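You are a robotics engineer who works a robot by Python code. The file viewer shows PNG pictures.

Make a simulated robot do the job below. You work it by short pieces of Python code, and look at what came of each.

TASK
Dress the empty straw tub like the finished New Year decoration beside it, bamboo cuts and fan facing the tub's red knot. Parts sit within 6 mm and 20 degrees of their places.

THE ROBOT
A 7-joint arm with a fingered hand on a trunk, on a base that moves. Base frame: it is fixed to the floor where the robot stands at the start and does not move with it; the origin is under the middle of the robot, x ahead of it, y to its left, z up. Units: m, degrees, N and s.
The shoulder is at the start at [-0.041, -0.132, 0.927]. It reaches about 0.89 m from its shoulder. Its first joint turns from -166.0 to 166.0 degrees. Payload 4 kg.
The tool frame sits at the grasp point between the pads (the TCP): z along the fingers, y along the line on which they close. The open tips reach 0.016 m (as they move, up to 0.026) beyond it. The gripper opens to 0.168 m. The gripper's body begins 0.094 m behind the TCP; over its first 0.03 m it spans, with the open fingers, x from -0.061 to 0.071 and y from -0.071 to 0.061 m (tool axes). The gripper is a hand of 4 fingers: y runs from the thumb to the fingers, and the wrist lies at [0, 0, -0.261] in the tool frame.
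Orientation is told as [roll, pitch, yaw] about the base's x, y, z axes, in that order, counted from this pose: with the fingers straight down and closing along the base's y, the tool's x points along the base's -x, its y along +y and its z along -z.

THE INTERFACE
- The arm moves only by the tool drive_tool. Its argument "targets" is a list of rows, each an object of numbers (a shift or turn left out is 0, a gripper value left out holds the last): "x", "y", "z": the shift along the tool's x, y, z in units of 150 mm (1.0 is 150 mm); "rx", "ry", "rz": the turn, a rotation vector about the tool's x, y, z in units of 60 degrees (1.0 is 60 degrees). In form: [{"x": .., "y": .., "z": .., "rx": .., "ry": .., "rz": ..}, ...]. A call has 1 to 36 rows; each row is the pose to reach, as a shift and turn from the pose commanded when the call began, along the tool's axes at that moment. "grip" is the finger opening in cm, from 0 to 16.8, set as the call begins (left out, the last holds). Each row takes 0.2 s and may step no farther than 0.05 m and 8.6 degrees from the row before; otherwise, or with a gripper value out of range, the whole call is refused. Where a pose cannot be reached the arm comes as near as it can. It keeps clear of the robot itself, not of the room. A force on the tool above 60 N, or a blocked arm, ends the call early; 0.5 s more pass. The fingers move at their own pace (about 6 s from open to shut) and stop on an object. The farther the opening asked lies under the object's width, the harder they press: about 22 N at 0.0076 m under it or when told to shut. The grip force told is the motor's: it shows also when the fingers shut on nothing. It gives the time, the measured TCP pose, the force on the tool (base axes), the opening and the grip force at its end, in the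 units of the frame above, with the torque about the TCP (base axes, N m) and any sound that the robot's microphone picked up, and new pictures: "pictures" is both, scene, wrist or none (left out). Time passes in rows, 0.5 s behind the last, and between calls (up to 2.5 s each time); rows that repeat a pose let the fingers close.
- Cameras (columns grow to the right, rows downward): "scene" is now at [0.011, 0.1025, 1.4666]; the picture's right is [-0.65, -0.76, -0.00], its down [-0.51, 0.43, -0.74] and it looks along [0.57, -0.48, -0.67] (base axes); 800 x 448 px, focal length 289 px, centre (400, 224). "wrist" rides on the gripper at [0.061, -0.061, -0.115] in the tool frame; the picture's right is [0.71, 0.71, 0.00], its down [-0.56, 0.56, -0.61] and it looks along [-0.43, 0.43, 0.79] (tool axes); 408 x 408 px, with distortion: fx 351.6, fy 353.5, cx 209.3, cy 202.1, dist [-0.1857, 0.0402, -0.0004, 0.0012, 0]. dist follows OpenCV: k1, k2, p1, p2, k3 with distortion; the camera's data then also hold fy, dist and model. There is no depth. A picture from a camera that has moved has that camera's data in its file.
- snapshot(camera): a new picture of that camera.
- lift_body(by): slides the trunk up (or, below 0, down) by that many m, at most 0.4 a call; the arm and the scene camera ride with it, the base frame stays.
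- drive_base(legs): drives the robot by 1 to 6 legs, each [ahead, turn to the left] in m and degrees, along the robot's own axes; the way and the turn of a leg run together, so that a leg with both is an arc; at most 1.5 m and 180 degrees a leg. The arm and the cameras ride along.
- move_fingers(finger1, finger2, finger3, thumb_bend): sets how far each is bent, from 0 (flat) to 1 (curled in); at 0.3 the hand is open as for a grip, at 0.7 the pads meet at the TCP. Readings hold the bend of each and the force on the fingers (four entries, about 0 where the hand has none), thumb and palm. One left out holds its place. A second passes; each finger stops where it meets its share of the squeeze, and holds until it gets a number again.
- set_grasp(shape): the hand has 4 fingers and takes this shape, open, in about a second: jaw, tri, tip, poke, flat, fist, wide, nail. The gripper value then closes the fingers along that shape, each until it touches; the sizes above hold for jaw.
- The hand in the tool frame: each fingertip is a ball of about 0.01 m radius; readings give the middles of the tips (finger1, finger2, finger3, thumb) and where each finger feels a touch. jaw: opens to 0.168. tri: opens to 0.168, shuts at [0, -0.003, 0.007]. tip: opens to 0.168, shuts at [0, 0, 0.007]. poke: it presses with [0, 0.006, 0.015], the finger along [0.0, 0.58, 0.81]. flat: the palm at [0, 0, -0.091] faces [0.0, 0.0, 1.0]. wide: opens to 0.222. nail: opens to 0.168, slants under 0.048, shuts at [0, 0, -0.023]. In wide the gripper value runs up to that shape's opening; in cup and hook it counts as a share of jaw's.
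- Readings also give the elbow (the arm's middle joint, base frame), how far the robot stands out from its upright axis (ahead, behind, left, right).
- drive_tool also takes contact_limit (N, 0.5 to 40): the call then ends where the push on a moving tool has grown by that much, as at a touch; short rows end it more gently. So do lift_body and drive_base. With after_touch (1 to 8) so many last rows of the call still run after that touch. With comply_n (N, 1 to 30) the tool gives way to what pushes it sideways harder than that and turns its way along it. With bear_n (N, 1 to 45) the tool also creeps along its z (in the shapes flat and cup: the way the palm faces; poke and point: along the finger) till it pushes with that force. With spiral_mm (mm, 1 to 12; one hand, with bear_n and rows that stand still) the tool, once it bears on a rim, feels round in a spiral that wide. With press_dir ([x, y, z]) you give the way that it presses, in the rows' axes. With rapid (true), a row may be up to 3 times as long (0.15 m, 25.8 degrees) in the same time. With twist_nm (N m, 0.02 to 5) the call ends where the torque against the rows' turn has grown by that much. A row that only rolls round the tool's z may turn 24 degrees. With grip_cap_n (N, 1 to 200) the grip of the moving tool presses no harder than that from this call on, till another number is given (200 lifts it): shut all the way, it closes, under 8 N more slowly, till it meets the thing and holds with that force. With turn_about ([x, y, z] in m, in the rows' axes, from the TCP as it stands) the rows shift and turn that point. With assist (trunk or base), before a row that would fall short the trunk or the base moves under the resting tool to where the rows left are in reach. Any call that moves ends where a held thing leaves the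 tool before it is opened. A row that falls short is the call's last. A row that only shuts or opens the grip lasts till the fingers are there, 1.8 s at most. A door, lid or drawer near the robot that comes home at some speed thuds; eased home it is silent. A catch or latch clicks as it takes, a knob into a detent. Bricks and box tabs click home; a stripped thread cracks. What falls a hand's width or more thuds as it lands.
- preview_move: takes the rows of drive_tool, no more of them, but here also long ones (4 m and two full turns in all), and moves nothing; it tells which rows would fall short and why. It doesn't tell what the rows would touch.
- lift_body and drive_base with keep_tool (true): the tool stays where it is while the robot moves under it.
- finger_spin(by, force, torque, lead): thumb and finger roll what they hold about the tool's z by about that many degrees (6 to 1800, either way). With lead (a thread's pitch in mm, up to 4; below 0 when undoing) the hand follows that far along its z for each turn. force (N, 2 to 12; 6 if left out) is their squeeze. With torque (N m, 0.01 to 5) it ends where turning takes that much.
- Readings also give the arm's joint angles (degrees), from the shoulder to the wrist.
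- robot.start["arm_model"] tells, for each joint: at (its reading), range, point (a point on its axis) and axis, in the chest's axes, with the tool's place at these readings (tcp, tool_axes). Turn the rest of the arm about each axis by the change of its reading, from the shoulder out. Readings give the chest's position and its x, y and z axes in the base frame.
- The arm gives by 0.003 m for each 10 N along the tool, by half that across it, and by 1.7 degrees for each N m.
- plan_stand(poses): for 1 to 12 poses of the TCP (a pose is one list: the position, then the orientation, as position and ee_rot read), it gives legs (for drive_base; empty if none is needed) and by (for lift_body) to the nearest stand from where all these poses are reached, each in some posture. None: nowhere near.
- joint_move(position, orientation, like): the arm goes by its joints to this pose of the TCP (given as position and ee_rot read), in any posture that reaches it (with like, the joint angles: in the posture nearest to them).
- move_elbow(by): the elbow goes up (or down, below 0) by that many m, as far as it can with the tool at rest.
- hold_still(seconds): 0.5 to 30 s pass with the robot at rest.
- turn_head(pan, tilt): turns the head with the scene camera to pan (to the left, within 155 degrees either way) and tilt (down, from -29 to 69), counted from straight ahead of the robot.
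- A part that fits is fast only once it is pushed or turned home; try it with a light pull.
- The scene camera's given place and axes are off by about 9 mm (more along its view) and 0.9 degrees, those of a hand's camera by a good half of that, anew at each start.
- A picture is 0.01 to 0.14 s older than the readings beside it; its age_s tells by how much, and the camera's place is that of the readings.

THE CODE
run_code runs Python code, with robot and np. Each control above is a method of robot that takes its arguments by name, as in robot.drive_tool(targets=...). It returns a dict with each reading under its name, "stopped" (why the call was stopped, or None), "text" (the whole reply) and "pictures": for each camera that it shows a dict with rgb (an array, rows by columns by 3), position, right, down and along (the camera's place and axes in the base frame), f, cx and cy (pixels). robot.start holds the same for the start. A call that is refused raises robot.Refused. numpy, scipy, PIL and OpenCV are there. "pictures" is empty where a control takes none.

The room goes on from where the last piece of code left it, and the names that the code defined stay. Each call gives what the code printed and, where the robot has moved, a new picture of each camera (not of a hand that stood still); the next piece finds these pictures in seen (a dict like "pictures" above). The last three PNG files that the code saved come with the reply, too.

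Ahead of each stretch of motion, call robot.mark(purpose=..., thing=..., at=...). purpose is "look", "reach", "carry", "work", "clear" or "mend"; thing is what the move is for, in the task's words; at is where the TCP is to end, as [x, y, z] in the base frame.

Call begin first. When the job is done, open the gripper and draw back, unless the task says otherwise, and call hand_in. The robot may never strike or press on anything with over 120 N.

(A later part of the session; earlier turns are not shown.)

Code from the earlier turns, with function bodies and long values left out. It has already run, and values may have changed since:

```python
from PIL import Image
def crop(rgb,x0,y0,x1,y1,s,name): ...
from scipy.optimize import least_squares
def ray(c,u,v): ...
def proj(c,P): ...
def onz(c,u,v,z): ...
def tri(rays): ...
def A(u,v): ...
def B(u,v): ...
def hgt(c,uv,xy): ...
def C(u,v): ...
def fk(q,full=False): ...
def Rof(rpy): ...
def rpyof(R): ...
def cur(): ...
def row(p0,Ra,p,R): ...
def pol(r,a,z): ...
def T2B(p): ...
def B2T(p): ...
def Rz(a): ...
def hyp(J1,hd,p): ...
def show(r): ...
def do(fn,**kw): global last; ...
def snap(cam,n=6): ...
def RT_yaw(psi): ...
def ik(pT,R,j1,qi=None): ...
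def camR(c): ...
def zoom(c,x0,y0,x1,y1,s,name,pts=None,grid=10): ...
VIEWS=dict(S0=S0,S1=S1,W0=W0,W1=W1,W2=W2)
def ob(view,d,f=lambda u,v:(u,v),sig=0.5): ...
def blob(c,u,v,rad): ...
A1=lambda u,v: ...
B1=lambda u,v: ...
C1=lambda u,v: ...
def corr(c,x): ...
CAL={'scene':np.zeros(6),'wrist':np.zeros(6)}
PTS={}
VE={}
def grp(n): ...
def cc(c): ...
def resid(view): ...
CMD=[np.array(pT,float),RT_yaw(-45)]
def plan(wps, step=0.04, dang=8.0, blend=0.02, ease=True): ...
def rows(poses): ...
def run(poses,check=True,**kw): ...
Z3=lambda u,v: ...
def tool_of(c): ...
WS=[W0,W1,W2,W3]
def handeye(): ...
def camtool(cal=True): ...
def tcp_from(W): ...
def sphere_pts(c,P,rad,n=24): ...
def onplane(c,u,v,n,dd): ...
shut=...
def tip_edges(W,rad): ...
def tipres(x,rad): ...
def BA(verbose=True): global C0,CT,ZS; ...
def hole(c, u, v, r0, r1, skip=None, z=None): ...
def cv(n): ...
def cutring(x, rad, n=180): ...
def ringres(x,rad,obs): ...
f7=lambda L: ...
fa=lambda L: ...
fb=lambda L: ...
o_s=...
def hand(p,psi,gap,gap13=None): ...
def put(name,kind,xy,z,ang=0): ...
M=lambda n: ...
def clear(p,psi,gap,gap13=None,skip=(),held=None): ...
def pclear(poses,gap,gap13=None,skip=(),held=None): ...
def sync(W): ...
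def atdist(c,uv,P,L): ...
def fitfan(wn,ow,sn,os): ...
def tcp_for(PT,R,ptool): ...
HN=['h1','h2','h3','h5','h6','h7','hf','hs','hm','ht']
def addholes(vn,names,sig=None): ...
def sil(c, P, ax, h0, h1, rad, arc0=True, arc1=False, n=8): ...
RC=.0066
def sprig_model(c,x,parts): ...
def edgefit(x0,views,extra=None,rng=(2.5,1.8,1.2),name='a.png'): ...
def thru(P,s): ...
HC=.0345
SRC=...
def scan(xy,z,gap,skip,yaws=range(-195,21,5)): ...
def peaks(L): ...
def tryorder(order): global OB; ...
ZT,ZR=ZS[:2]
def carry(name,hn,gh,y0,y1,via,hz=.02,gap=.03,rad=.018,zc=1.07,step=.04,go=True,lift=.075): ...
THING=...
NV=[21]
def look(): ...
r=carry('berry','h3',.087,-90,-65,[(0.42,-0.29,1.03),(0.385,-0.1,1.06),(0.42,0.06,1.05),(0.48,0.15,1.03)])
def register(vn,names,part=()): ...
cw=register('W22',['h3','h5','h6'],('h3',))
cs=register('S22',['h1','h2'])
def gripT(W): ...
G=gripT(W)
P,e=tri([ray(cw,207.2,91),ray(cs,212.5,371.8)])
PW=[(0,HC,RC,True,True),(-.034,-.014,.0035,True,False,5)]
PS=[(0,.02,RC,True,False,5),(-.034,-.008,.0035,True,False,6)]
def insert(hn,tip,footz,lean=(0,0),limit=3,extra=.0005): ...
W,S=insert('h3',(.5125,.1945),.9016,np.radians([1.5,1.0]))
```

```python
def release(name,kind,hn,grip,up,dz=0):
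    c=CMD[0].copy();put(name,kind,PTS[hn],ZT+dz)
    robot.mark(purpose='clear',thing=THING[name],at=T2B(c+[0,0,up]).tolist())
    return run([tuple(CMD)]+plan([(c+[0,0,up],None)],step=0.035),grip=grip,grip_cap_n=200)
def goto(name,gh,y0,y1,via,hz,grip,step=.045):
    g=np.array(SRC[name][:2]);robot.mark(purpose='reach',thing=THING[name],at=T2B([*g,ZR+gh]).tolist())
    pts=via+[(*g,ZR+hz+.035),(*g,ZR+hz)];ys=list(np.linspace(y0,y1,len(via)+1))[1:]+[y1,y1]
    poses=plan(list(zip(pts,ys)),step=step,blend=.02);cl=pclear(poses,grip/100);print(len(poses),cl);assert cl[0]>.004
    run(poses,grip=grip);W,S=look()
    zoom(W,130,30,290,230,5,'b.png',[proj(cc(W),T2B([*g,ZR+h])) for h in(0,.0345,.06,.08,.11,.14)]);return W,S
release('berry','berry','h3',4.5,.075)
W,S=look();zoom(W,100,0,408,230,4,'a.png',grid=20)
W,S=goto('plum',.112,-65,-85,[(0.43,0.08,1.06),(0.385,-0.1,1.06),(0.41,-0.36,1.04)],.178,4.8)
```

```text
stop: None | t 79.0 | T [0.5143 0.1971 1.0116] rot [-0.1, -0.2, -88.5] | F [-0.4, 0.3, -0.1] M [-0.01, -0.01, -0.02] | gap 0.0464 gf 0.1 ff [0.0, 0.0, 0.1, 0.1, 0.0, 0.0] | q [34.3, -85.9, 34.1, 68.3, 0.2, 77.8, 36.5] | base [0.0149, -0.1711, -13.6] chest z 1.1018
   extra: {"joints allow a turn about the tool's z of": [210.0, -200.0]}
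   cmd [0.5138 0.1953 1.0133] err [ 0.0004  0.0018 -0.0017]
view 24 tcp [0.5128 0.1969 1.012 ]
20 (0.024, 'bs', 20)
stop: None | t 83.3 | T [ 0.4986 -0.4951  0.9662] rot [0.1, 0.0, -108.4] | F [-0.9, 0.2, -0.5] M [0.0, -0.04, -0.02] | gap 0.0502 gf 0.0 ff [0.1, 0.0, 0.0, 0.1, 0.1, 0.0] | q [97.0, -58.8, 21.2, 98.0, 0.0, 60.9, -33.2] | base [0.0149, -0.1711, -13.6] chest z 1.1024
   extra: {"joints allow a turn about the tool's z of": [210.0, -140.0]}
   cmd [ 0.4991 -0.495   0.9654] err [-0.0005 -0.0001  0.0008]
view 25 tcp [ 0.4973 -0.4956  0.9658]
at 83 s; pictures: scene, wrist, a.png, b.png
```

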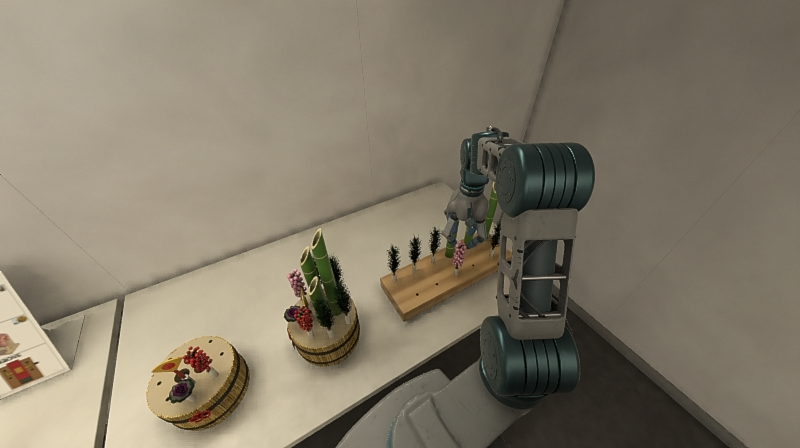

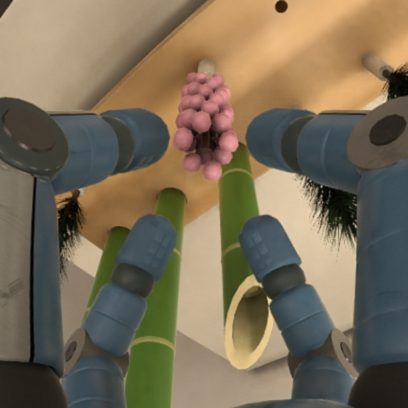

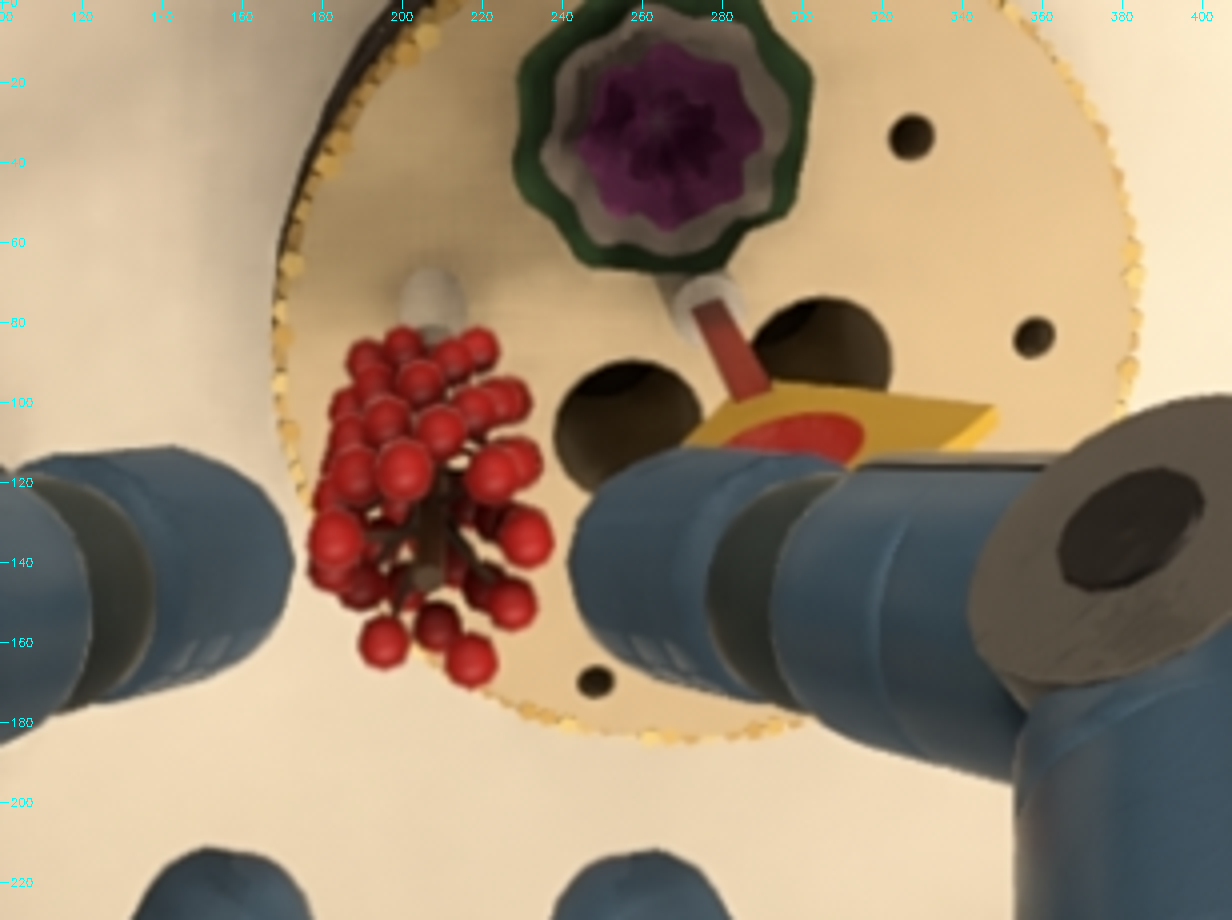

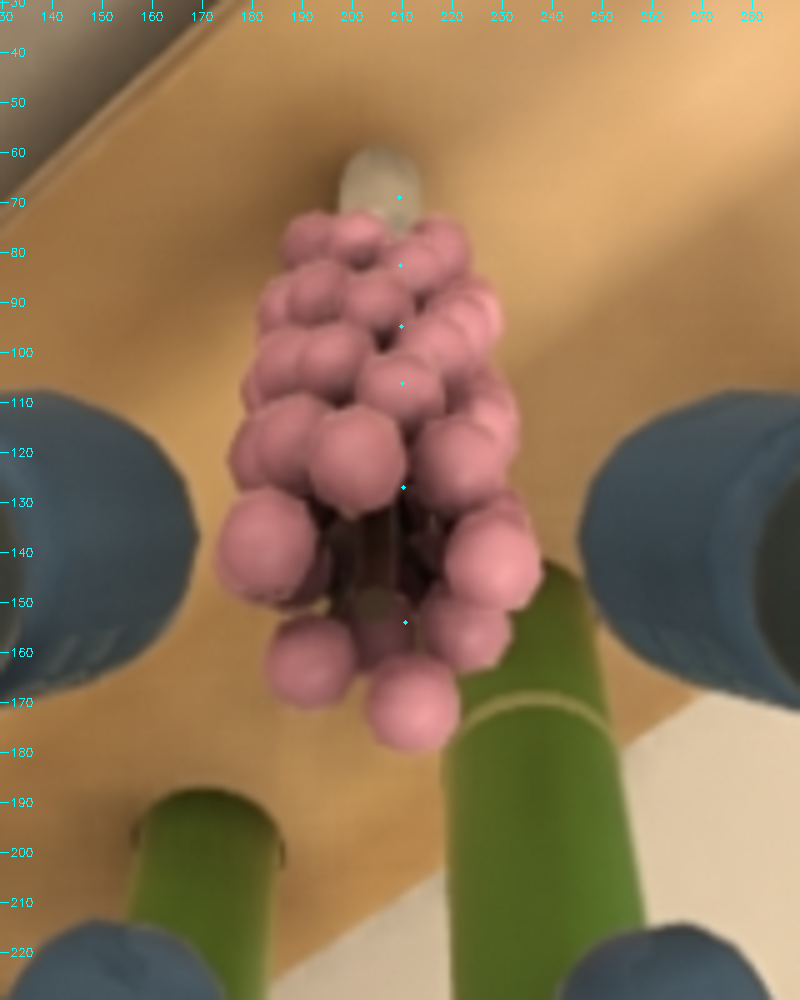

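```python
ob('W25',dict(b_plum=(205.7,66.5),plumtop=(204.5,150.3),b_kale=hole(W,281.3,6.2,2,6.1,z=ZR)[0]),sig=.6);ob('W2',dict(plumtop=(191.7,199.7)),sig=.6)
addholes('W24',['h5','h6','h1'])
BA(False);ZT,ZR=ZS[:2];print(PTS['plumtop'],PTS['b_plum'])
def grab(g,gh,cap=8):
    sync(W);r=run(plan([((*g,CMD[0][2]-.015),None),((*g,ZR+gh),None)],step=0.016,blend=.004))
    assert not r['stopped'] and max(r['finger forces'])<1
    return shut(cap,2)
g=(PTS['b_plum']+(PTS['plumtop']-PTS['b_plum'])*.75)[:2]
assert np.linalg.norm(g-PTS['b_plum'][:2])<.003
grab(g,.112);W,S=look()
```

```text
h5 [-0.2  0.5] 4.3; h6 [-0.5  0.6] 4.4; h1 [-0.4  0.6] 4.3; 
cal {'scene': array([-0.0015,  0.0079,  0.0066, -0.0113, -0.0084,  0.0035]), 'wrist': array([-0.0003, -0.0017,  0.007 ,  0.0066,  0.0037,  0.0005])} sd [0.0016 0.0025 0.001  0.0028 0.0016 0.0013 0.0002 0.0003 0.0006 0.0011
 0.0012 0.001 ] Z [0.8488 0.788  0.8205] [0.0008 0.0008 0.0009] tip r 0.009601219845652868 cam in tool [ 0.0595 -0.059  -0.11  ]
{'S0': 0.62, 'S1': 0.4, 'S15': 0.26, 'S16': 0.2, 'S8': 0.1, 'S9': 0.19, 'W1': 0.66, 'W11': 0.4, 'W12': 0.24, 'W15': 0.19, 'W16': 0.34, 'W18': 0.33, 'W19': 0.46, 'W2': 0.4, 'W24': 0.29, 'W25': 0.66, 'W3': 0.28, 'W4': 0.95, 'W6': 0.34, 'W8': 0.09, 'W9': 0.19}
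[ 0.4959 -0.4948  0.9288] [ 0.4967 -0.4947  0.788 ]
stop: None | t 85.2 | T [ 0.4988 -0.4938  0.8988] rot [0.2, -0.1, -108.4] | F [-0.6, -0.1, -0.1] M [0.0, 0.02, -0.02] | gap 0.0502 gf 0.2 ff [0.0, 0.1, 0.1, 0.0, 0.0, 0.1] | q [97.0, -59.0, 27.7, 102.7, 0.0, 49.6, -33.1] | base [0.0149, -0.1711, -13.6] chest z 1.1024
   extra: {"joints allow a turn about the tool's z of": [210.0, -140.0]}
   cmd [ 0.4961 -0.4947  0.9   ] err [ 0.0026  0.001  -0.0012]
stop: None | t 86.9 | T [ 0.4989 -0.4939  0.8988] rot [0.2, -0.1, -108.4] | F [0.7, 0.5, -0.1] M [0.0, -0.04, 0.02] | gap 0.0298 gf 8.0 ff [7.1, 6.2, 7.3, 0.0, 6.4, 0.1] | q [97.0, -59.0, 27.7, 102.7, 0.1, 49.5, -33.2] | base [0.0149, -0.1711, -13.6] chest z 1.1024
   extra: {'mean force': [-0.03, -0.02, 0.23], 'touch': [[0.0163, 0.0009, 0.0066], [-0.0014, 0.0162, 0.0063], [-0.0142, -0.0009, 0.0059], [0.0013, -0.0149, 0.0066]], "joints allow a turn about the tool's z of": [210.0, -140.0]}
[[0.0233, -0.0002, 0.0058], [0.0003, 0.0225, 0.0061], [-0.0207, 0.0008, 0.0059], [0.0002, -0.0216, 0.0064]] [0.63, 0.64, 0.65, 0.63]
view 26 tcp [ 0.4986 -0.4937  0.9004]
at 87 s; pictures: scene, wrist
```

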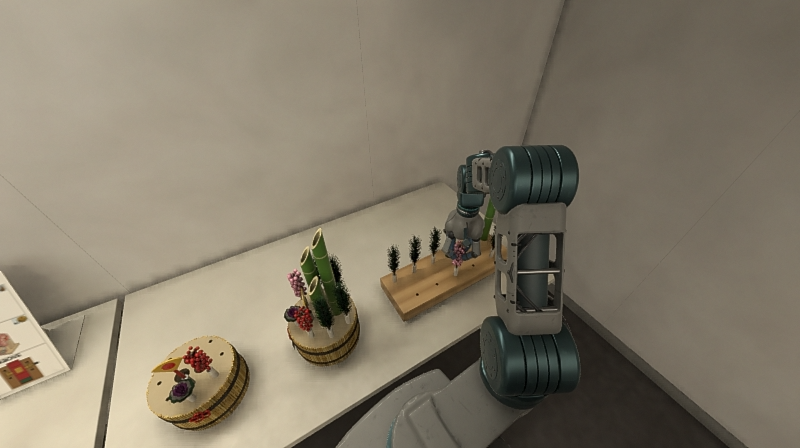

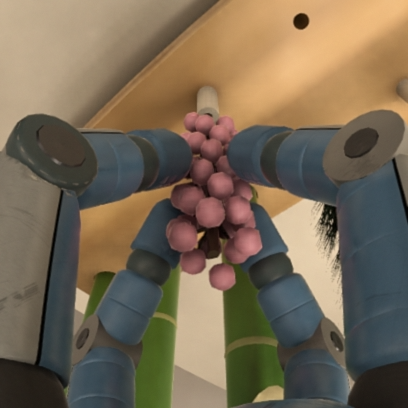

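```python
r=carry('plum','h5',.112,-85,-120,[(0.42,-0.40,1.04),(0.385,-0.1,1.07),(0.41,0.15,1.08),(0.465,0.285,1.07)])
W,S=look();print(r['fingertips'])
zoom(W,90,0,330,150,6,'a.png',[proj(cc(W),T2B(PTS[n])) for n in HN]);zoom(S,115,350,195,420,14,'b.png',[proj(cc(S),T2B(PTS[n])) for n in HN],grid=5)
```

```text
28 (0.0108, 'fan', 28)
stop: None | t 93.0 | T [0.514  0.2931 1.014 ] rot [0.2, -0.2, -143.5] | F [0.1, -0.1, -0.1] M [0.0, -0.03, -0.02] | gap 0.0297 gf 8.2 ff [7.0, 5.9, 7.2, 0.1, 6.0, 0.0] | q [9.4, -64.1, 38.7, 60.4, 1.0, 81.1, 93.7] | base [0.0149, -0.1711, -13.6] chest z 1.1022
   extra: {'touch': [[0.0173, 0.0008, 0.006], [-0.0016, 0.0159, 0.0062], [-0.0139, -0.0006, 0.0066], [0.0008, -0.0147, 0.0059]], "joints allow a turn about the tool's z of": [80.0, -260.0]}
   cmd [0.5132 0.2918 1.0168] err [ 0.0008  0.0012 -0.0028]
view 27 tcp [0.5122 0.2919 1.0134]
[[0.0233, -0.0002, 0.0058], [0.0003, 0.0225, 0.0061], [-0.0207, 0.0008, 0.0059], [0.0002, -0.0216, 0.0064]]
at 93 s; pictures: scene, wrist, a.png, b.png
```

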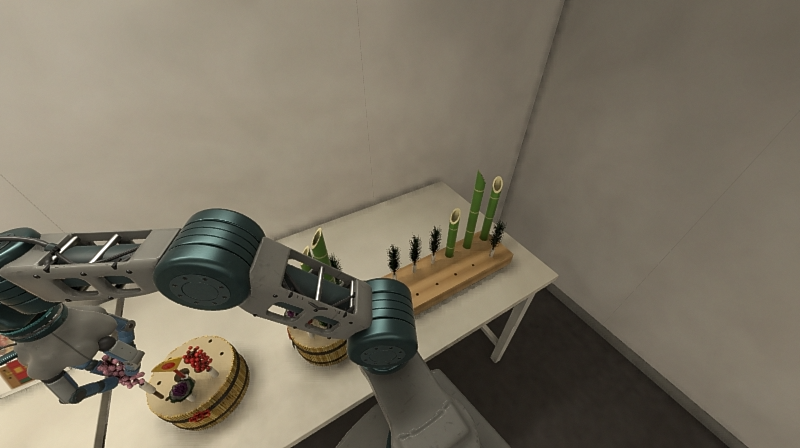

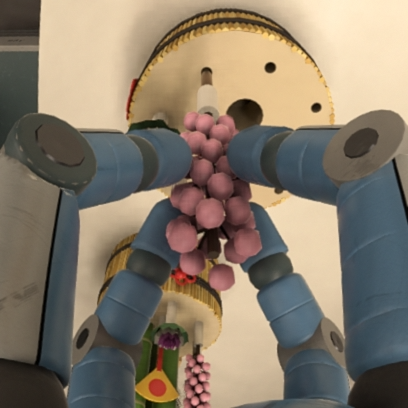

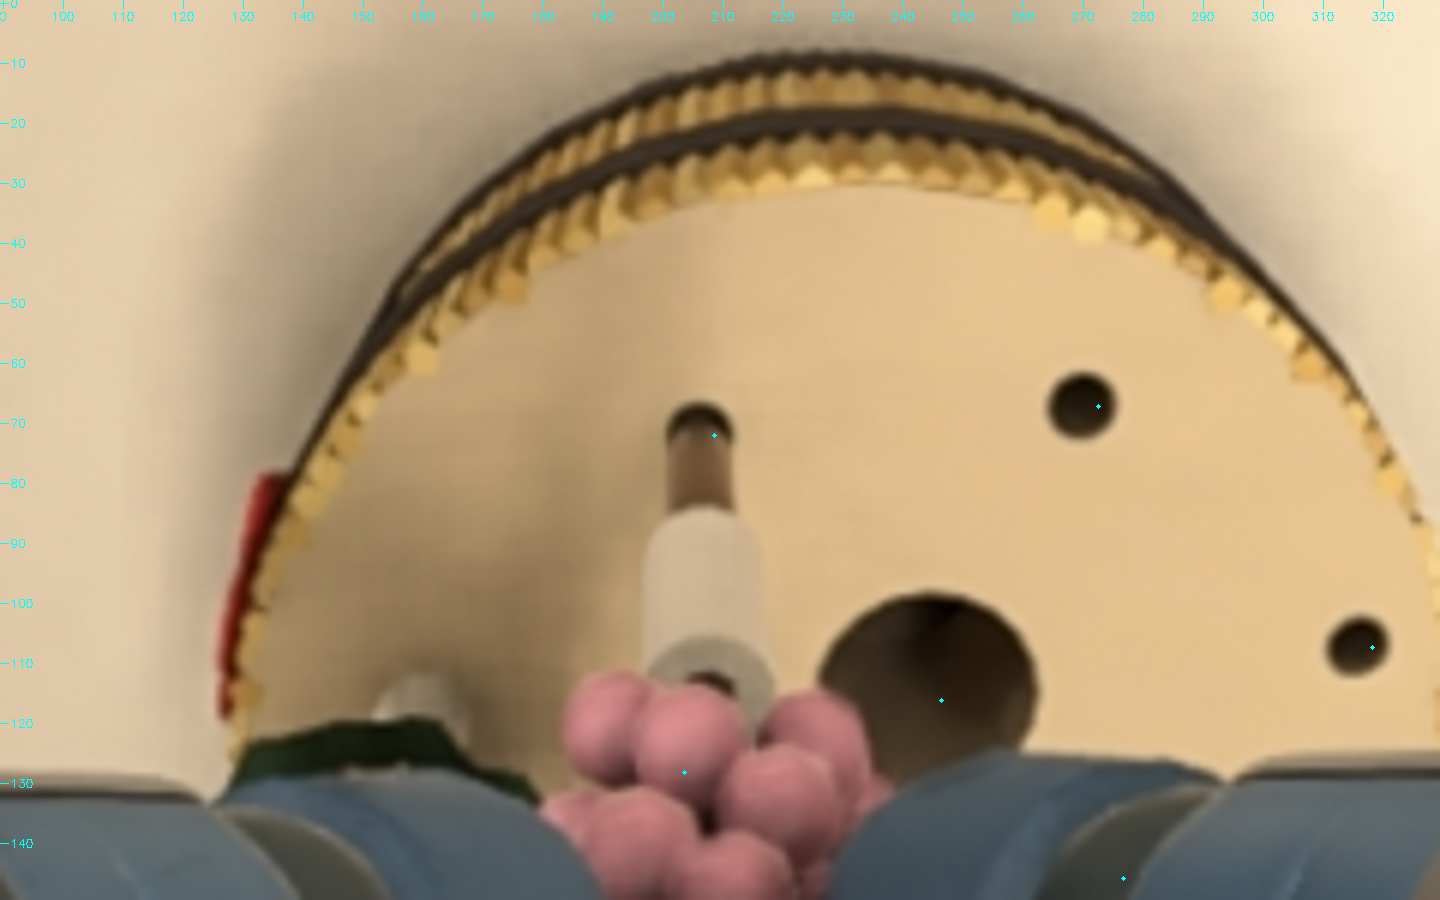

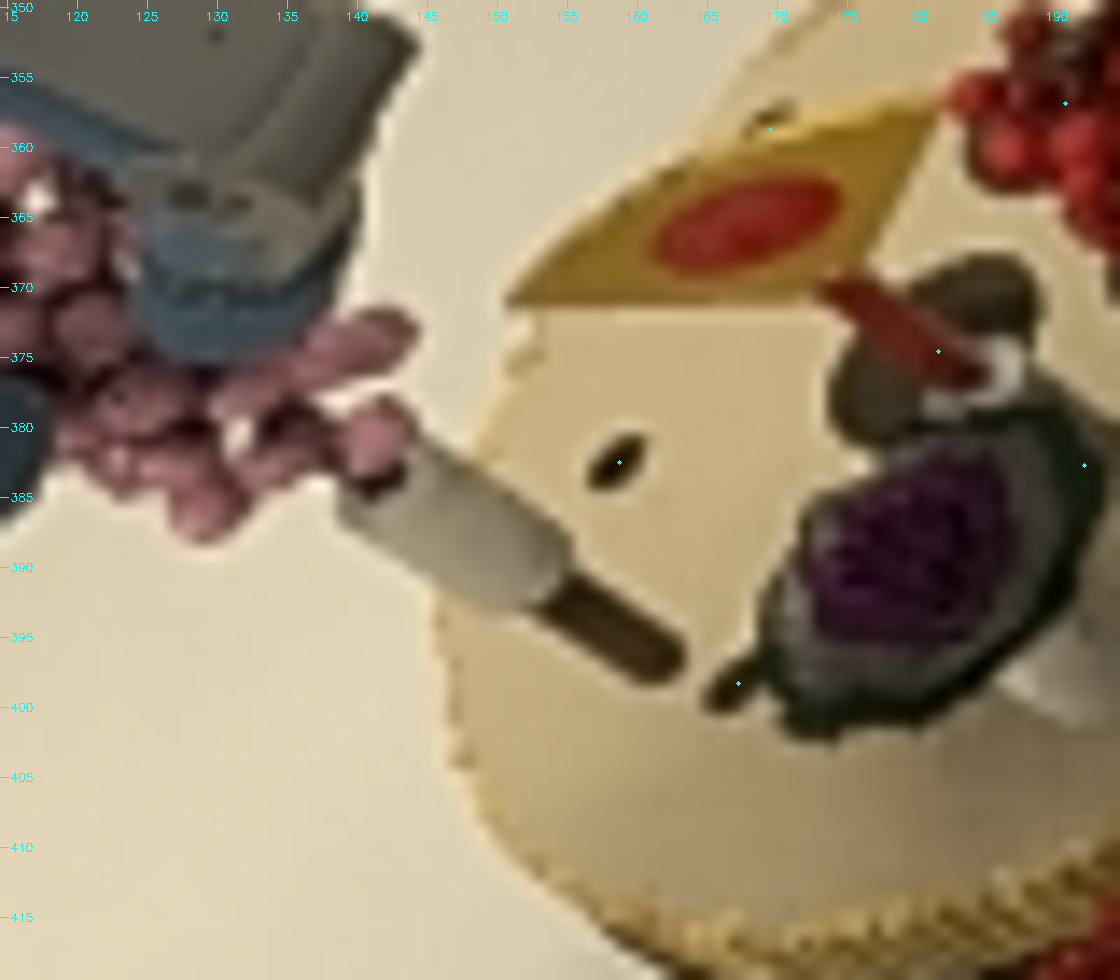

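```python
cw=register('W27',['h6','h7']);cs=register('S27',['h1','h2','h6'])
print(proj(cw,T2B(PTS['h5'])),hole(W,206,72,3,9,z=ZT,skip=(5,175))[:2])
G=gripT(W);print(G)
P,e=tri([ray(cw,206,75),ray(cs,161.3,396.6)]);print(B2T(P),e)
x=edgefit(np.r_[B2T(P)+[0,0,.034],0,0],[(cw,PW),(cs,PS)],thru(G,.001));print(PTS['h5'])
zoom(W,90,225,240,408,6,'b.png')
```

```text
h6 [-2.  -0.6] 4.4; h7 [-2.  -0.7] 4.3; W27 [ 0.   0.2  0.1 -0.2  2.4 -0.  -0.1  0.1  0.5  0. ]
S27 [ 0.6  0.2 -0.3  0.1 -0.2 -0.3  0.  -0.   0.  -0.   0.2  0.1]
[205.942   72.1253] ((np.float64(206.0685378997635), np.float64(72.16629736651257)), np.float64(0.004363312790552497))
[0.5132 0.2928 1.0074]
[0.5127 0.2946 0.8658] [0.00025575103829776223, 0.00025575103829770244]
sleeve foot [0.5135 0.2937 0.9005] lean deg [ 1.0185 -1.2515] sd [0.0001 0.0001 0.0005 0.0032 0.0049] rms 0.99 tip [0.5128 0.2945 0.8645]
[0.5132 0.2918 0.8488]
at 93 s; pictures: a.png, b.png
```

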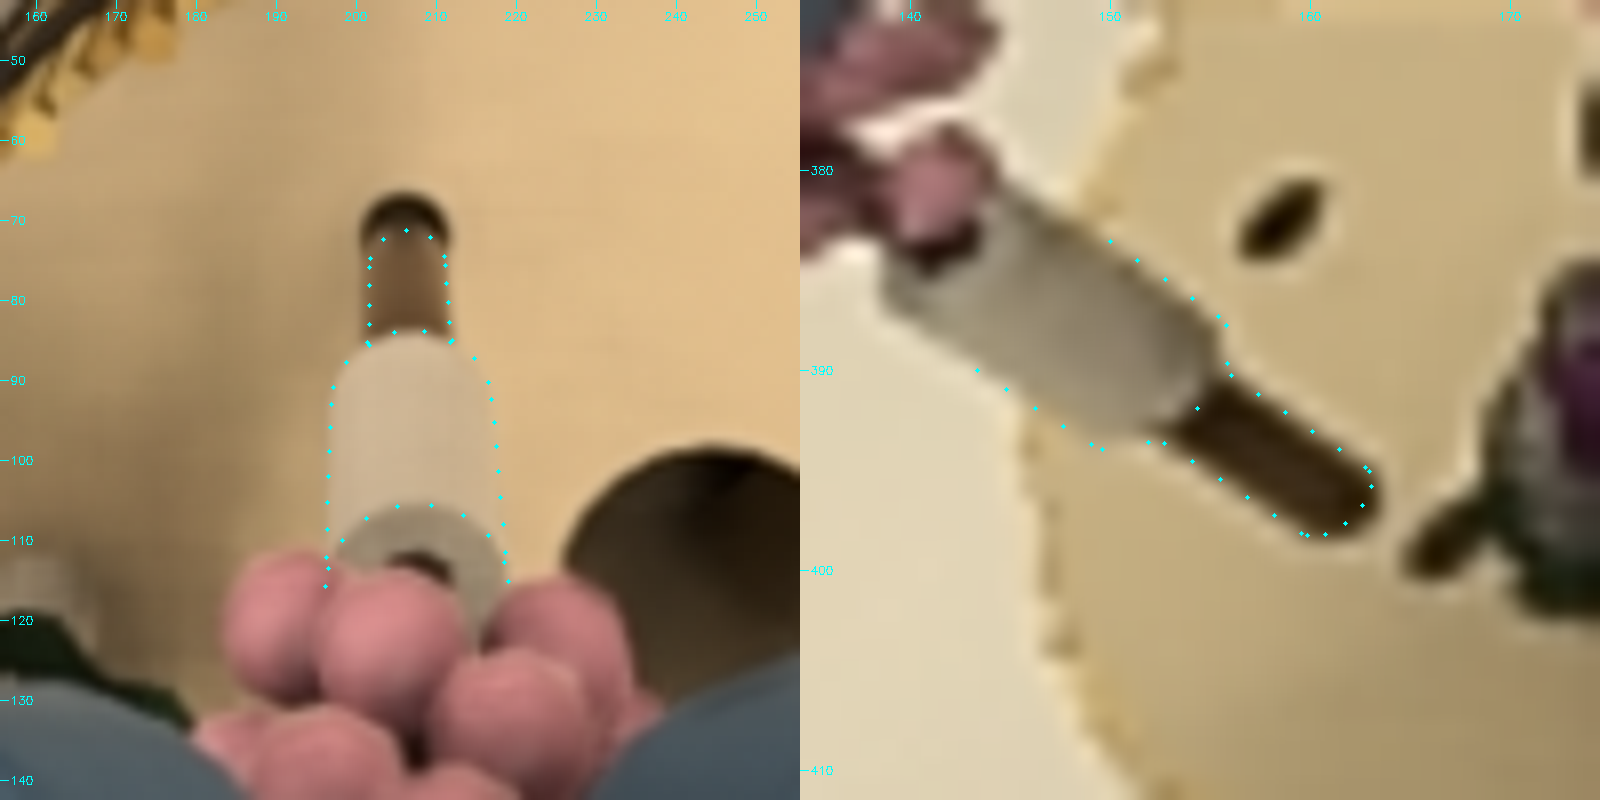

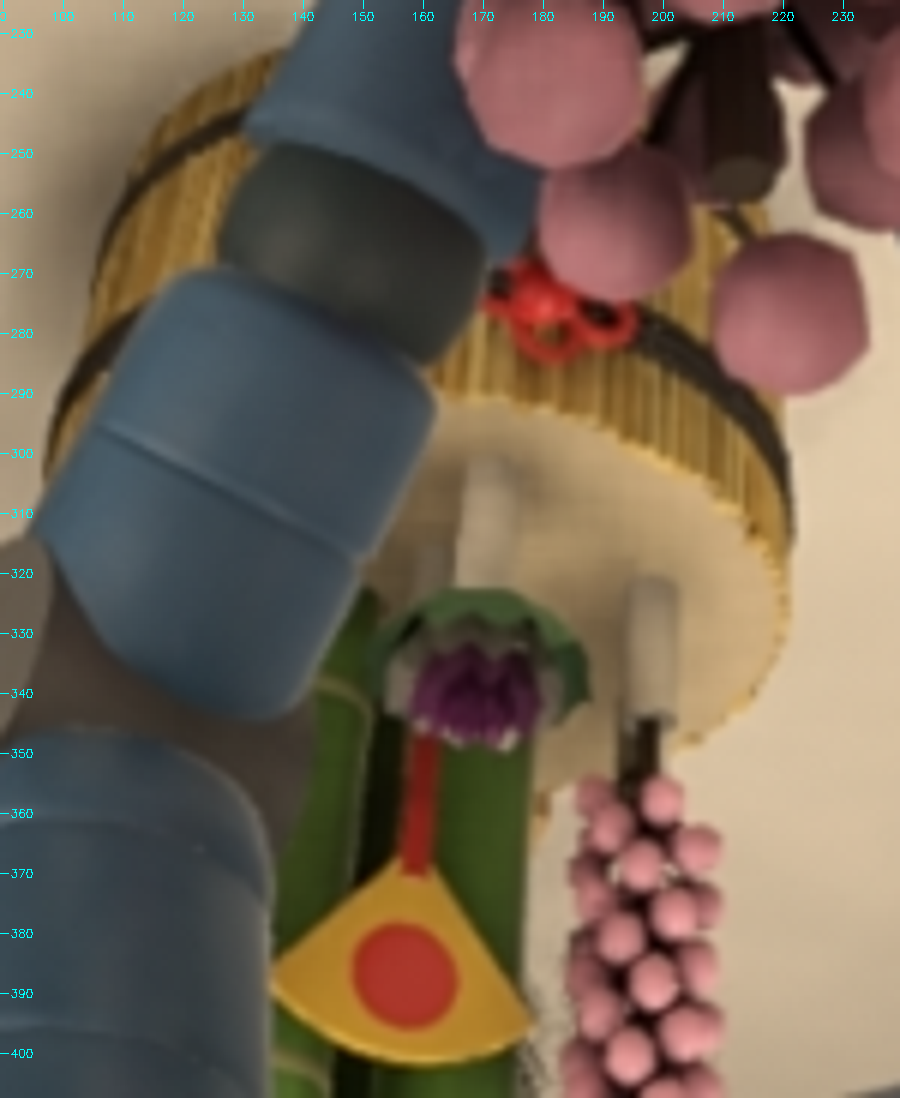

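```python
W,S=insert('h5',(.5128,.2945),.9005,np.radians([0.6,-0.9]),extra=.001)
```

```text
stop: None | t 95.7 | T [0.5136 0.2912 0.9629] rot [0.1, -0.2, -143.4] | F [0.2, 0.9, -1.2] M [-0.01, -0.01, 0.02] | gap 0.0289 gf 8.2 ff [6.9, 6.1, 7.1, 0.0, 5.8, 0.0] | q [12.0, -66.7, 41.9, 65.2, 0.4, 73.1, 94.4] | base [0.0149, -0.1711, -13.6] chest z 1.1022
   extra: {'touch': [[0.0171, 0.0015, 0.006], [-0.0004, 0.0166, 0.0059], [-0.0137, -0.001, 0.006], [0.0007, -0.0154, 0.0059]], "joints allow a turn about the tool's z of": [80.0, -260.0]}
   cmd [0.513  0.2899 0.9642] err [ 0.0006  0.0013 -0.0013]
view 28 tcp [0.5133 0.2902 0.9627]
at 96 s; pictures: scene, wrist, a.png
```

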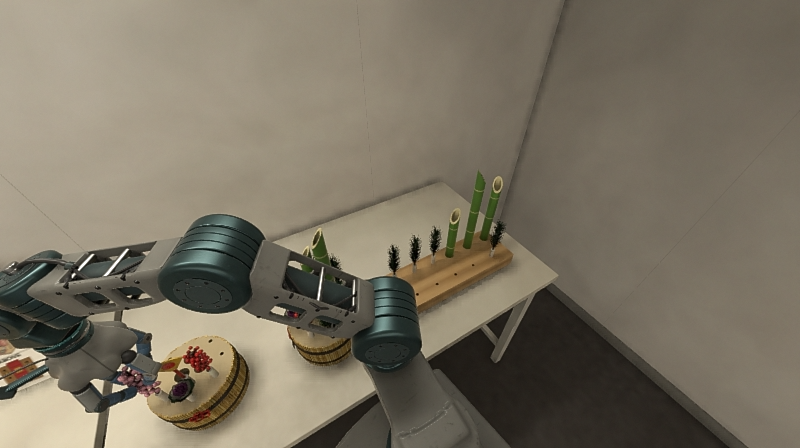

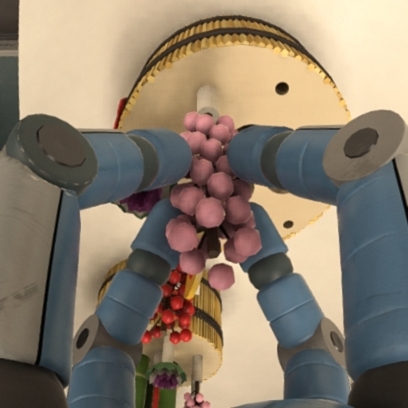

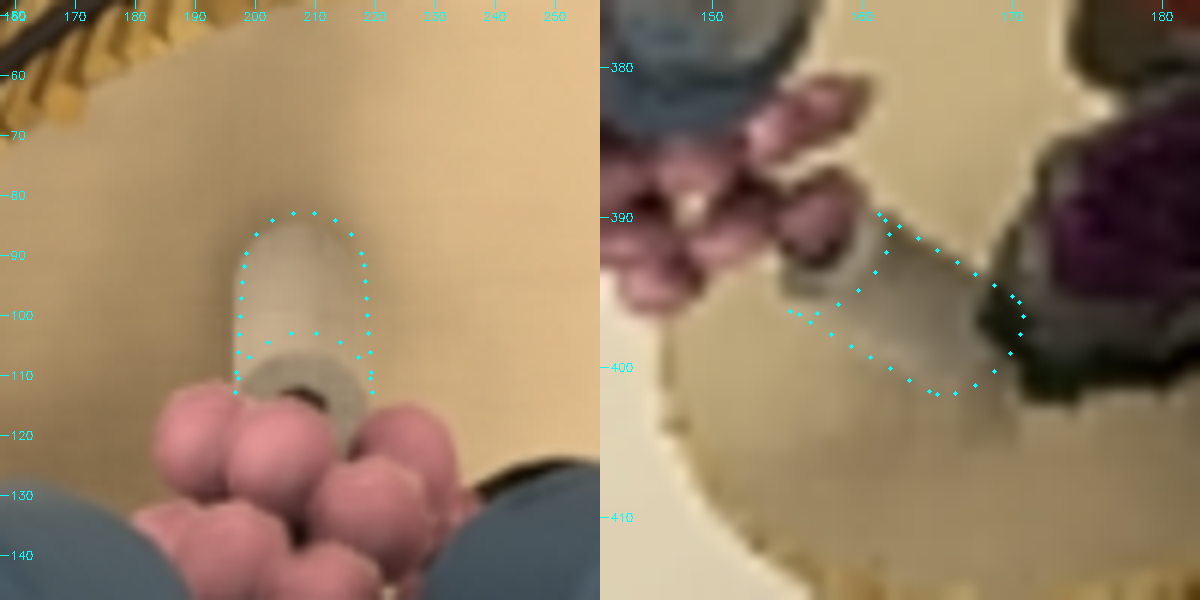

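```python
release('plum','plum','h5',4.6,.08)
W,S=look();zoom(W,0,0,408,408,3,'a.png',grid=20);Wmodel=W
o_s2=o_s+[(cv('W25'),[])]
zoom(VIEWS['W25'],205,255,295,380,8,'b.png')
print('A');tryorder([('p1','pine','h6',.115,.044),('p2','pine','h7',.115,.044),('p3','pine','h2',.115,.044),('bs','bs','hs',.145,.038),('p4','pine','h1',.115,.044)])
print('B');tryorder([('p1','pine','h6',.115,.044),('p3','pine','h7',.115,.044),('bs','bs','hs',.145,.038),('p2','pine','h2',.115,.044),('p4','pine','h1',.115,.044)])
print('C');tryorder([('p1','pine','h6',.115,.044),('p2','pine','h7',.115,.044),('p3','pine','h1',.115,.044),('bs','bs','hs',.145,.038),('p4','pine','h2',.115,.044)])
for n,uv in dict(hs=(895,353),hm=(850,202),ht=(908,117)).items(): print(n,hgt(cv('S1'),A1(*uv),T2B(M(n))))
for n,uv in dict(hs=(382,510),hm=(364,303),ht=(477,170)).items(): print(n,hgt(cv('S0'),C(*uv),T2B(M(n))))
```

```text
stop: None | t 98.0 | T [0.5145 0.2904 1.0419] rot [0.1, -0.2, -143.4] | F [0.0, -0.2, 0.2] M [-0.01, 0.02, -0.01] | gap 0.047 gf 0.0 ff [0.1, 0.0, 0.1, 0.0, 0.0, 0.0] | q [6.3, -60.4, 36.0, 59.0, 1.5, 85.1, 92.6] | base [0.0149, -0.1711, -13.6] chest z 1.1022
   extra: {"joints allow a turn about the tool's z of": [150.0, -330.0]}
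   cmd [0.513  0.2899 1.0442] err [ 0.0015  0.0005 -0.0023]
view 29 tcp [0.514  0.2913 1.043 ]
A
p1 -> h6 pick [(-195, 0.0019, 'p2'), (-135, 0.0246, 'p2'), (-45, 0.0246, 'p2'), (20, 0.005, 'p2')]
      place [(-195, 0.0005, 'plum'), (-115, 0.0071, 'plum'), (-25, 0.0071, 'plum')]
p2 -> h7 pick [(-195, 0.002, 'p3'), (-135, 0.0239, 'p3'), (-45, 0.0239, 'p3'), (20, 0.0044, 'p3')]
      place [(-160, 0.0077, 'p1'), (-70, 0.0077, 'p1'), (20, 0.0077, 'p1')]
p3 -> h2 pick [(-195, -0.0095, 'bs'), (-135, 0.0217, 'bs'), (-45, 0.0217, 'bs'), (20, -0.0026, 'bs')]
      place [(-155, 0.0106, 'berry'), (-65, 0.0106, 'berry'), (20, 0.0082, 'berry')]
bs -> hs pick [(-195, -0.0005, 'bt'), (-140, 0.0179, 'bt'), (-50, 0.0179, 'bt'), (20, 0.0034, 'bt')]
      place [(-195, -0.0091, 'p3'), (-130, 0.0017, 'p3'), (-125, 0.0017, 'fan'), (-40, 0.0017, 'p3'), (-35, 0.0017, 'fan'), (20, -0.0168, 'p3')]
p4 -> h1 pick [(-170, 0.0069, 'bt'), (-135, 0.0069, 'bt'), (-90, 0.014, 'bm'), (-45, 0.0069, 'bt'), (0, 0.014, 'bm')]
      place [(-180, -0.0071, 'p3'), (-135, -0.009, 'p3'), (-90, -0.0071, 'p3'), (-45, -0.009, 'p3'), (0, -0.0071, 'p3')]
B
p1 -> h6 pick [(-195, 0.0019, 'p2'), (-135, 0.0246, 'p2'), (-45, 0.0246, 'p2'), (20, 0.005, 'p2')]
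      place [(-195, 0.0005, 'plum'), (-115, 0.0071, 'plum'), (-25, 0.0071, 'plum')]
p3 -> h7 pick [(-195, -0.0095, 'bs'), (-135, 0.0217, 'bs'), (-45, 0.0217, 'bs'), (20, -0.0026, 'bs')]
      place [(-160, 0.0077, 'p1'), (-70, 0.0077, 'p1'), (20, 0.0077, 'p1')]
bs -> hs pick [(-195, -0.0005, 'bt'), (-140, 0.0179, 'bt'), (-50, 0.0179, 'bt'), (20, 0.0034, 'bt')]
      place [(-165, 0.0078, 'berry'), (-75, 0.0078, 'berry'), (15, 0.0078, 'berry')]
p2 -> h2 pick [(-195, 0.1375, 'bt'), (-155, 0.1418, 'Mh7'), (-110, 0.1397, 'bt'), (-45, 0.158, 'bt')]
      place [(-195, -0.007, 'bs'), (-135, 0.0015, 'bs'), (-45, 0.0015, 'bs'), (20, -0.0172, 'bs')]
p4 -> h1 pick [(-170, 0.0069, 'bt'), (-135, 0.0069, 'bt'), (-90, 0.014, 'bm'), (-45, 0.0069, 'bt'), (0, 0.014, 'bm')]
      place [(-180, -0.0071, 'p2'), (-135, -0.009, 'p2'), (-90, -0.0071, 'p2'), (-45, -0.009, 'p2'), (0, -0.0071, 'p2')]
C
p1 -> h6 pick [(-195, 0.0019, 'p2'), (-135, 0.0246, 'p2'), (-45, 0.0246, 'p2'), (20, 0.005, 'p2')]
      place [(-195, 0.0005, 'plum'), (-115, 0.0071, 'plum'), (-25, 0.0071, 'plum')]
p2 -> h7 pick [(-195, 0.002, 'p3'), (-135, 0.0239, 'p3'), (-45, 0.0239, 'p3'), (20, 0.0044, 'p3')]
      place [(-160, 0.0077, 'p1'), (-70, 0.0077, 'p1'), (20, 0.0077, 'p1')]
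p3 -> h1 pick [(-195, -0.0095, 'bs'), (-135, 0.0217, 'bs'), (-45, 0.0217, 'bs'), (20, -0.0026, 'bs')]
      place [(-195, 0.012, 'p2'), (-135, 0.0347, 'p2'), (-45, 0.0347, 'p2'), (20, 0.0147, 'p2')]
bs -> hs pick [(-195, -0.0005, 'bt'), (-140, 0.0179, 'bt'), (-50, 0.0179, 'bt'), (20, 0.0034, 'bt')]
      place [(-165, 0.0078, 'berry'), (-75, 0.0078, 'berry'), (15, 0.0078, 'berry')]
p4 -> h2 pick [(-170, 0.0069, 'bt'), (-135, 0.0069, 'bt'), (-90, 0.014, 'bm'), (-45, 0.0069, 'bt'), (0, 0.014, 'bm')]
      place [(-195, -0.007, 'bs'), (-125, -0.0012, 'berry'), (-35, -0.0012, 'berry'), (20, -0.0204, 'p3')]
hs (np.float64(1.004401594622835), np.float64(0.002659282742789885))
hm (np.float64(1.0663880549273563), np.float64(0.0018497533817978006))
ht (np.float64(1.12608835964326), np.float64(0.00137161330773227))
hs (np.float64(1.005969012816214), np.float64(0.0021156650366824666))
hm (np.float64(1.0674695403258667), np.float64(0.0015295959693105703))
ht (np.float64(1.1274636773333795), np.float64(0.0013068028840823595))
at 98 s; pictures: scene, wrist, a.png, b.png
```

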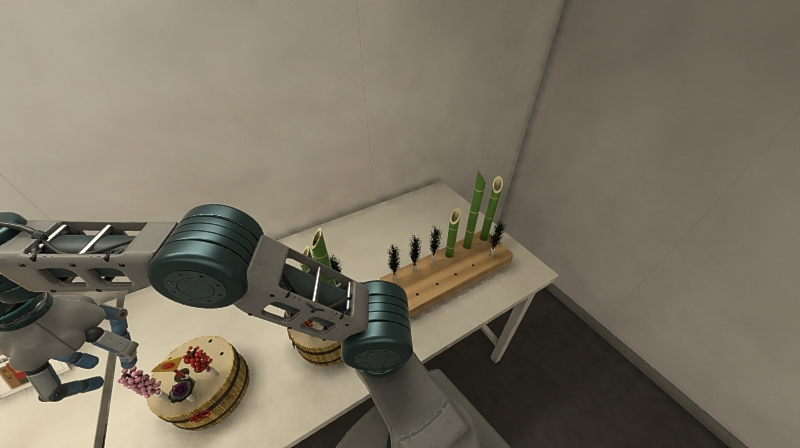

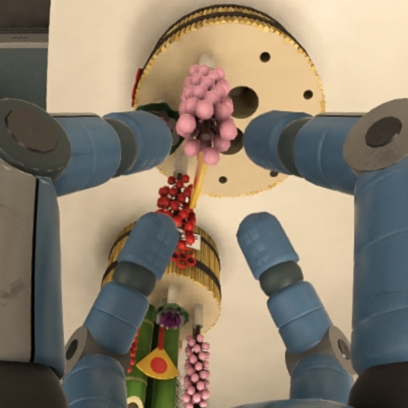

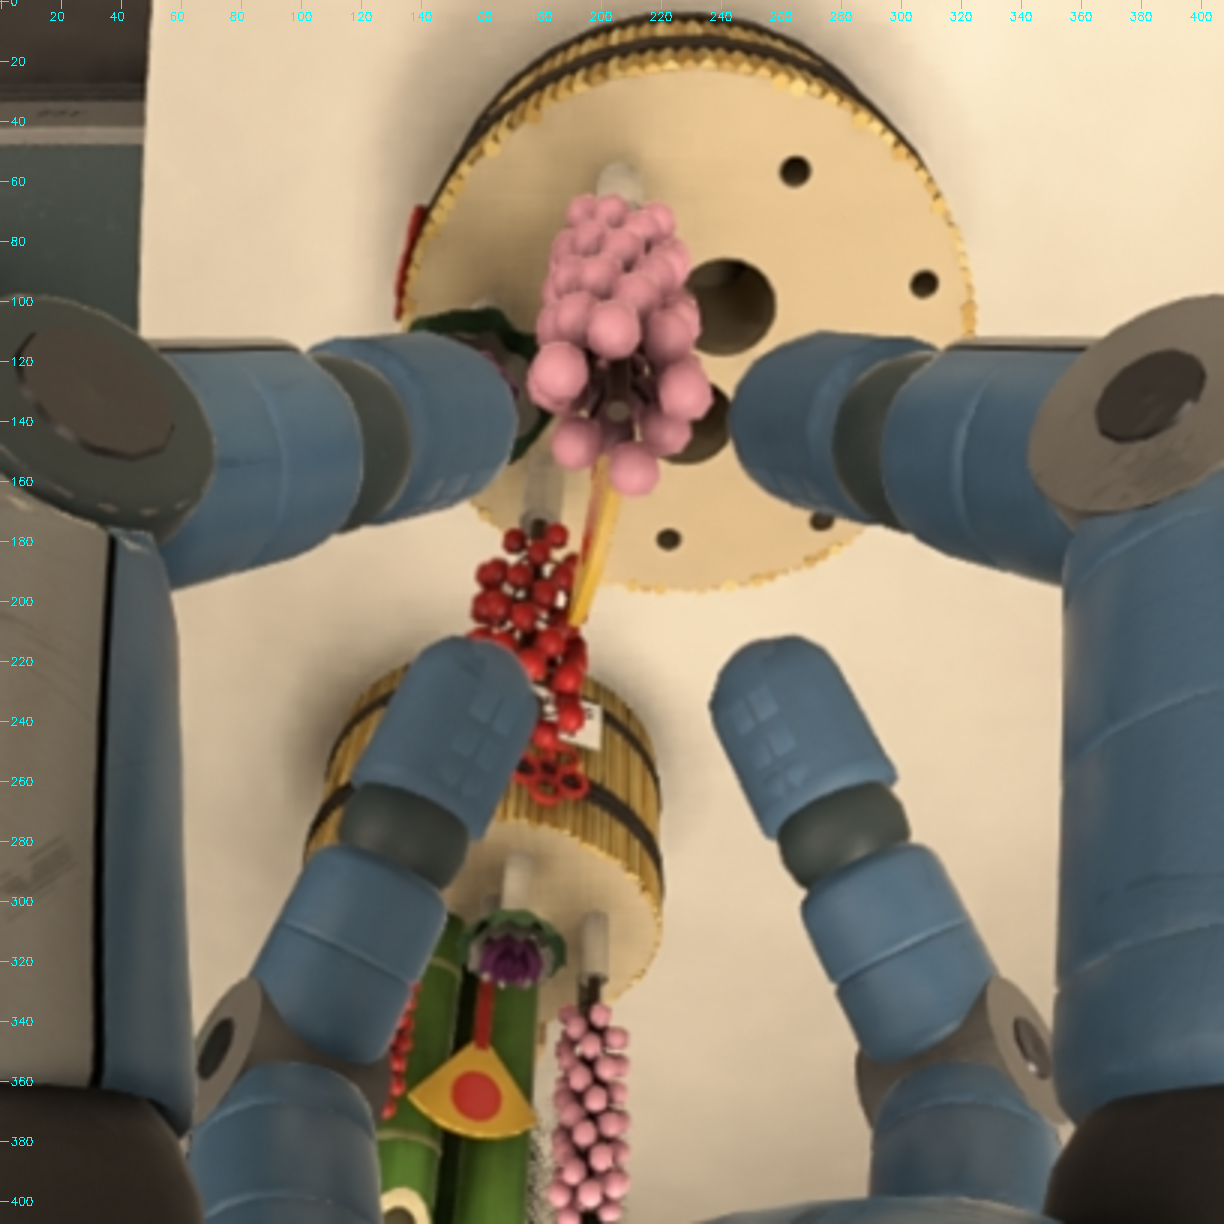

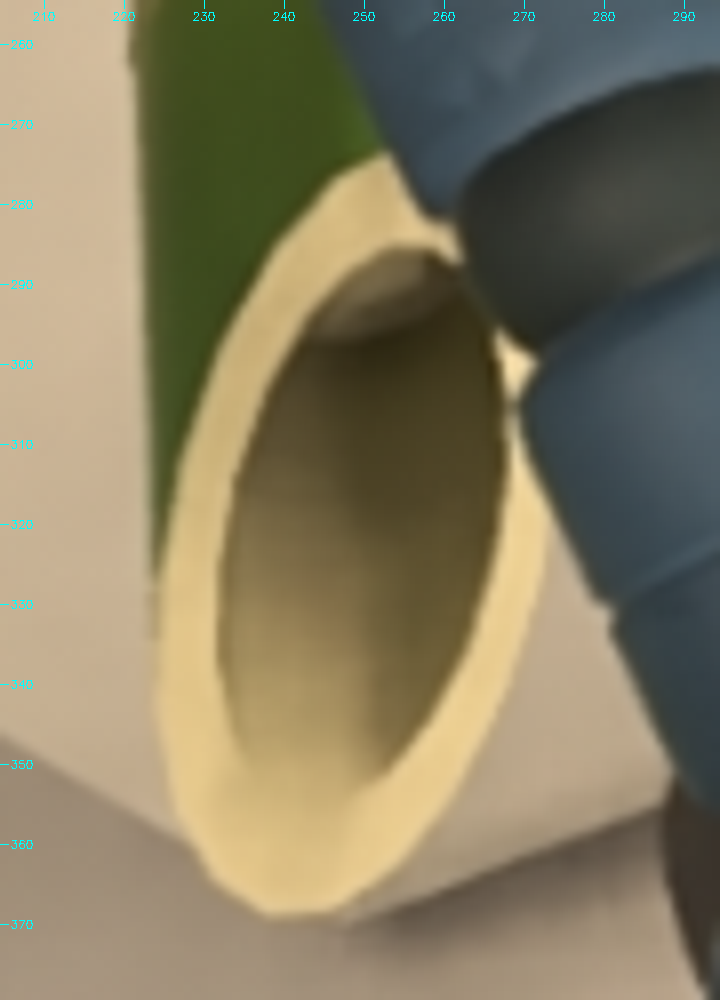

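```python
W,S=goto('p1',.122,-120,-135,[(0.44,0.17,1.07),(0.39,-0.02,1.07),(0.41,-0.22,1.05),(0.51,-0.30,1.035)],.19,5.0)
```

```text
20 (0.0305, 'p1', 20)
stop: None | t 102.5 | T [ 0.5795 -0.3066  0.9758] rot [0.0, -0.2, -158.4] | F [-0.4, 0.4, -1.2] M [0.02, 0.0, 0.04] | gap 0.0506 gf 0.1 ff [0.1, 0.0, 0.0, 0.0, 0.1, 0.0] | q [73.5, -61.1, 14.1, 105.8, 0.3, 60.2, 42.2] | base [0.0149, -0.1711, -13.6] chest z 1.1027
   extra: {"joints allow a turn about the tool's z of": [130.0, -210.0]}
   cmd [ 0.5775 -0.3093  0.978 ] err [ 0.002   0.0028 -0.0022]
view 30 tcp [ 0.5782 -0.3074  0.9755]
at 103 s; pictures: scene, wrist, b.png
```

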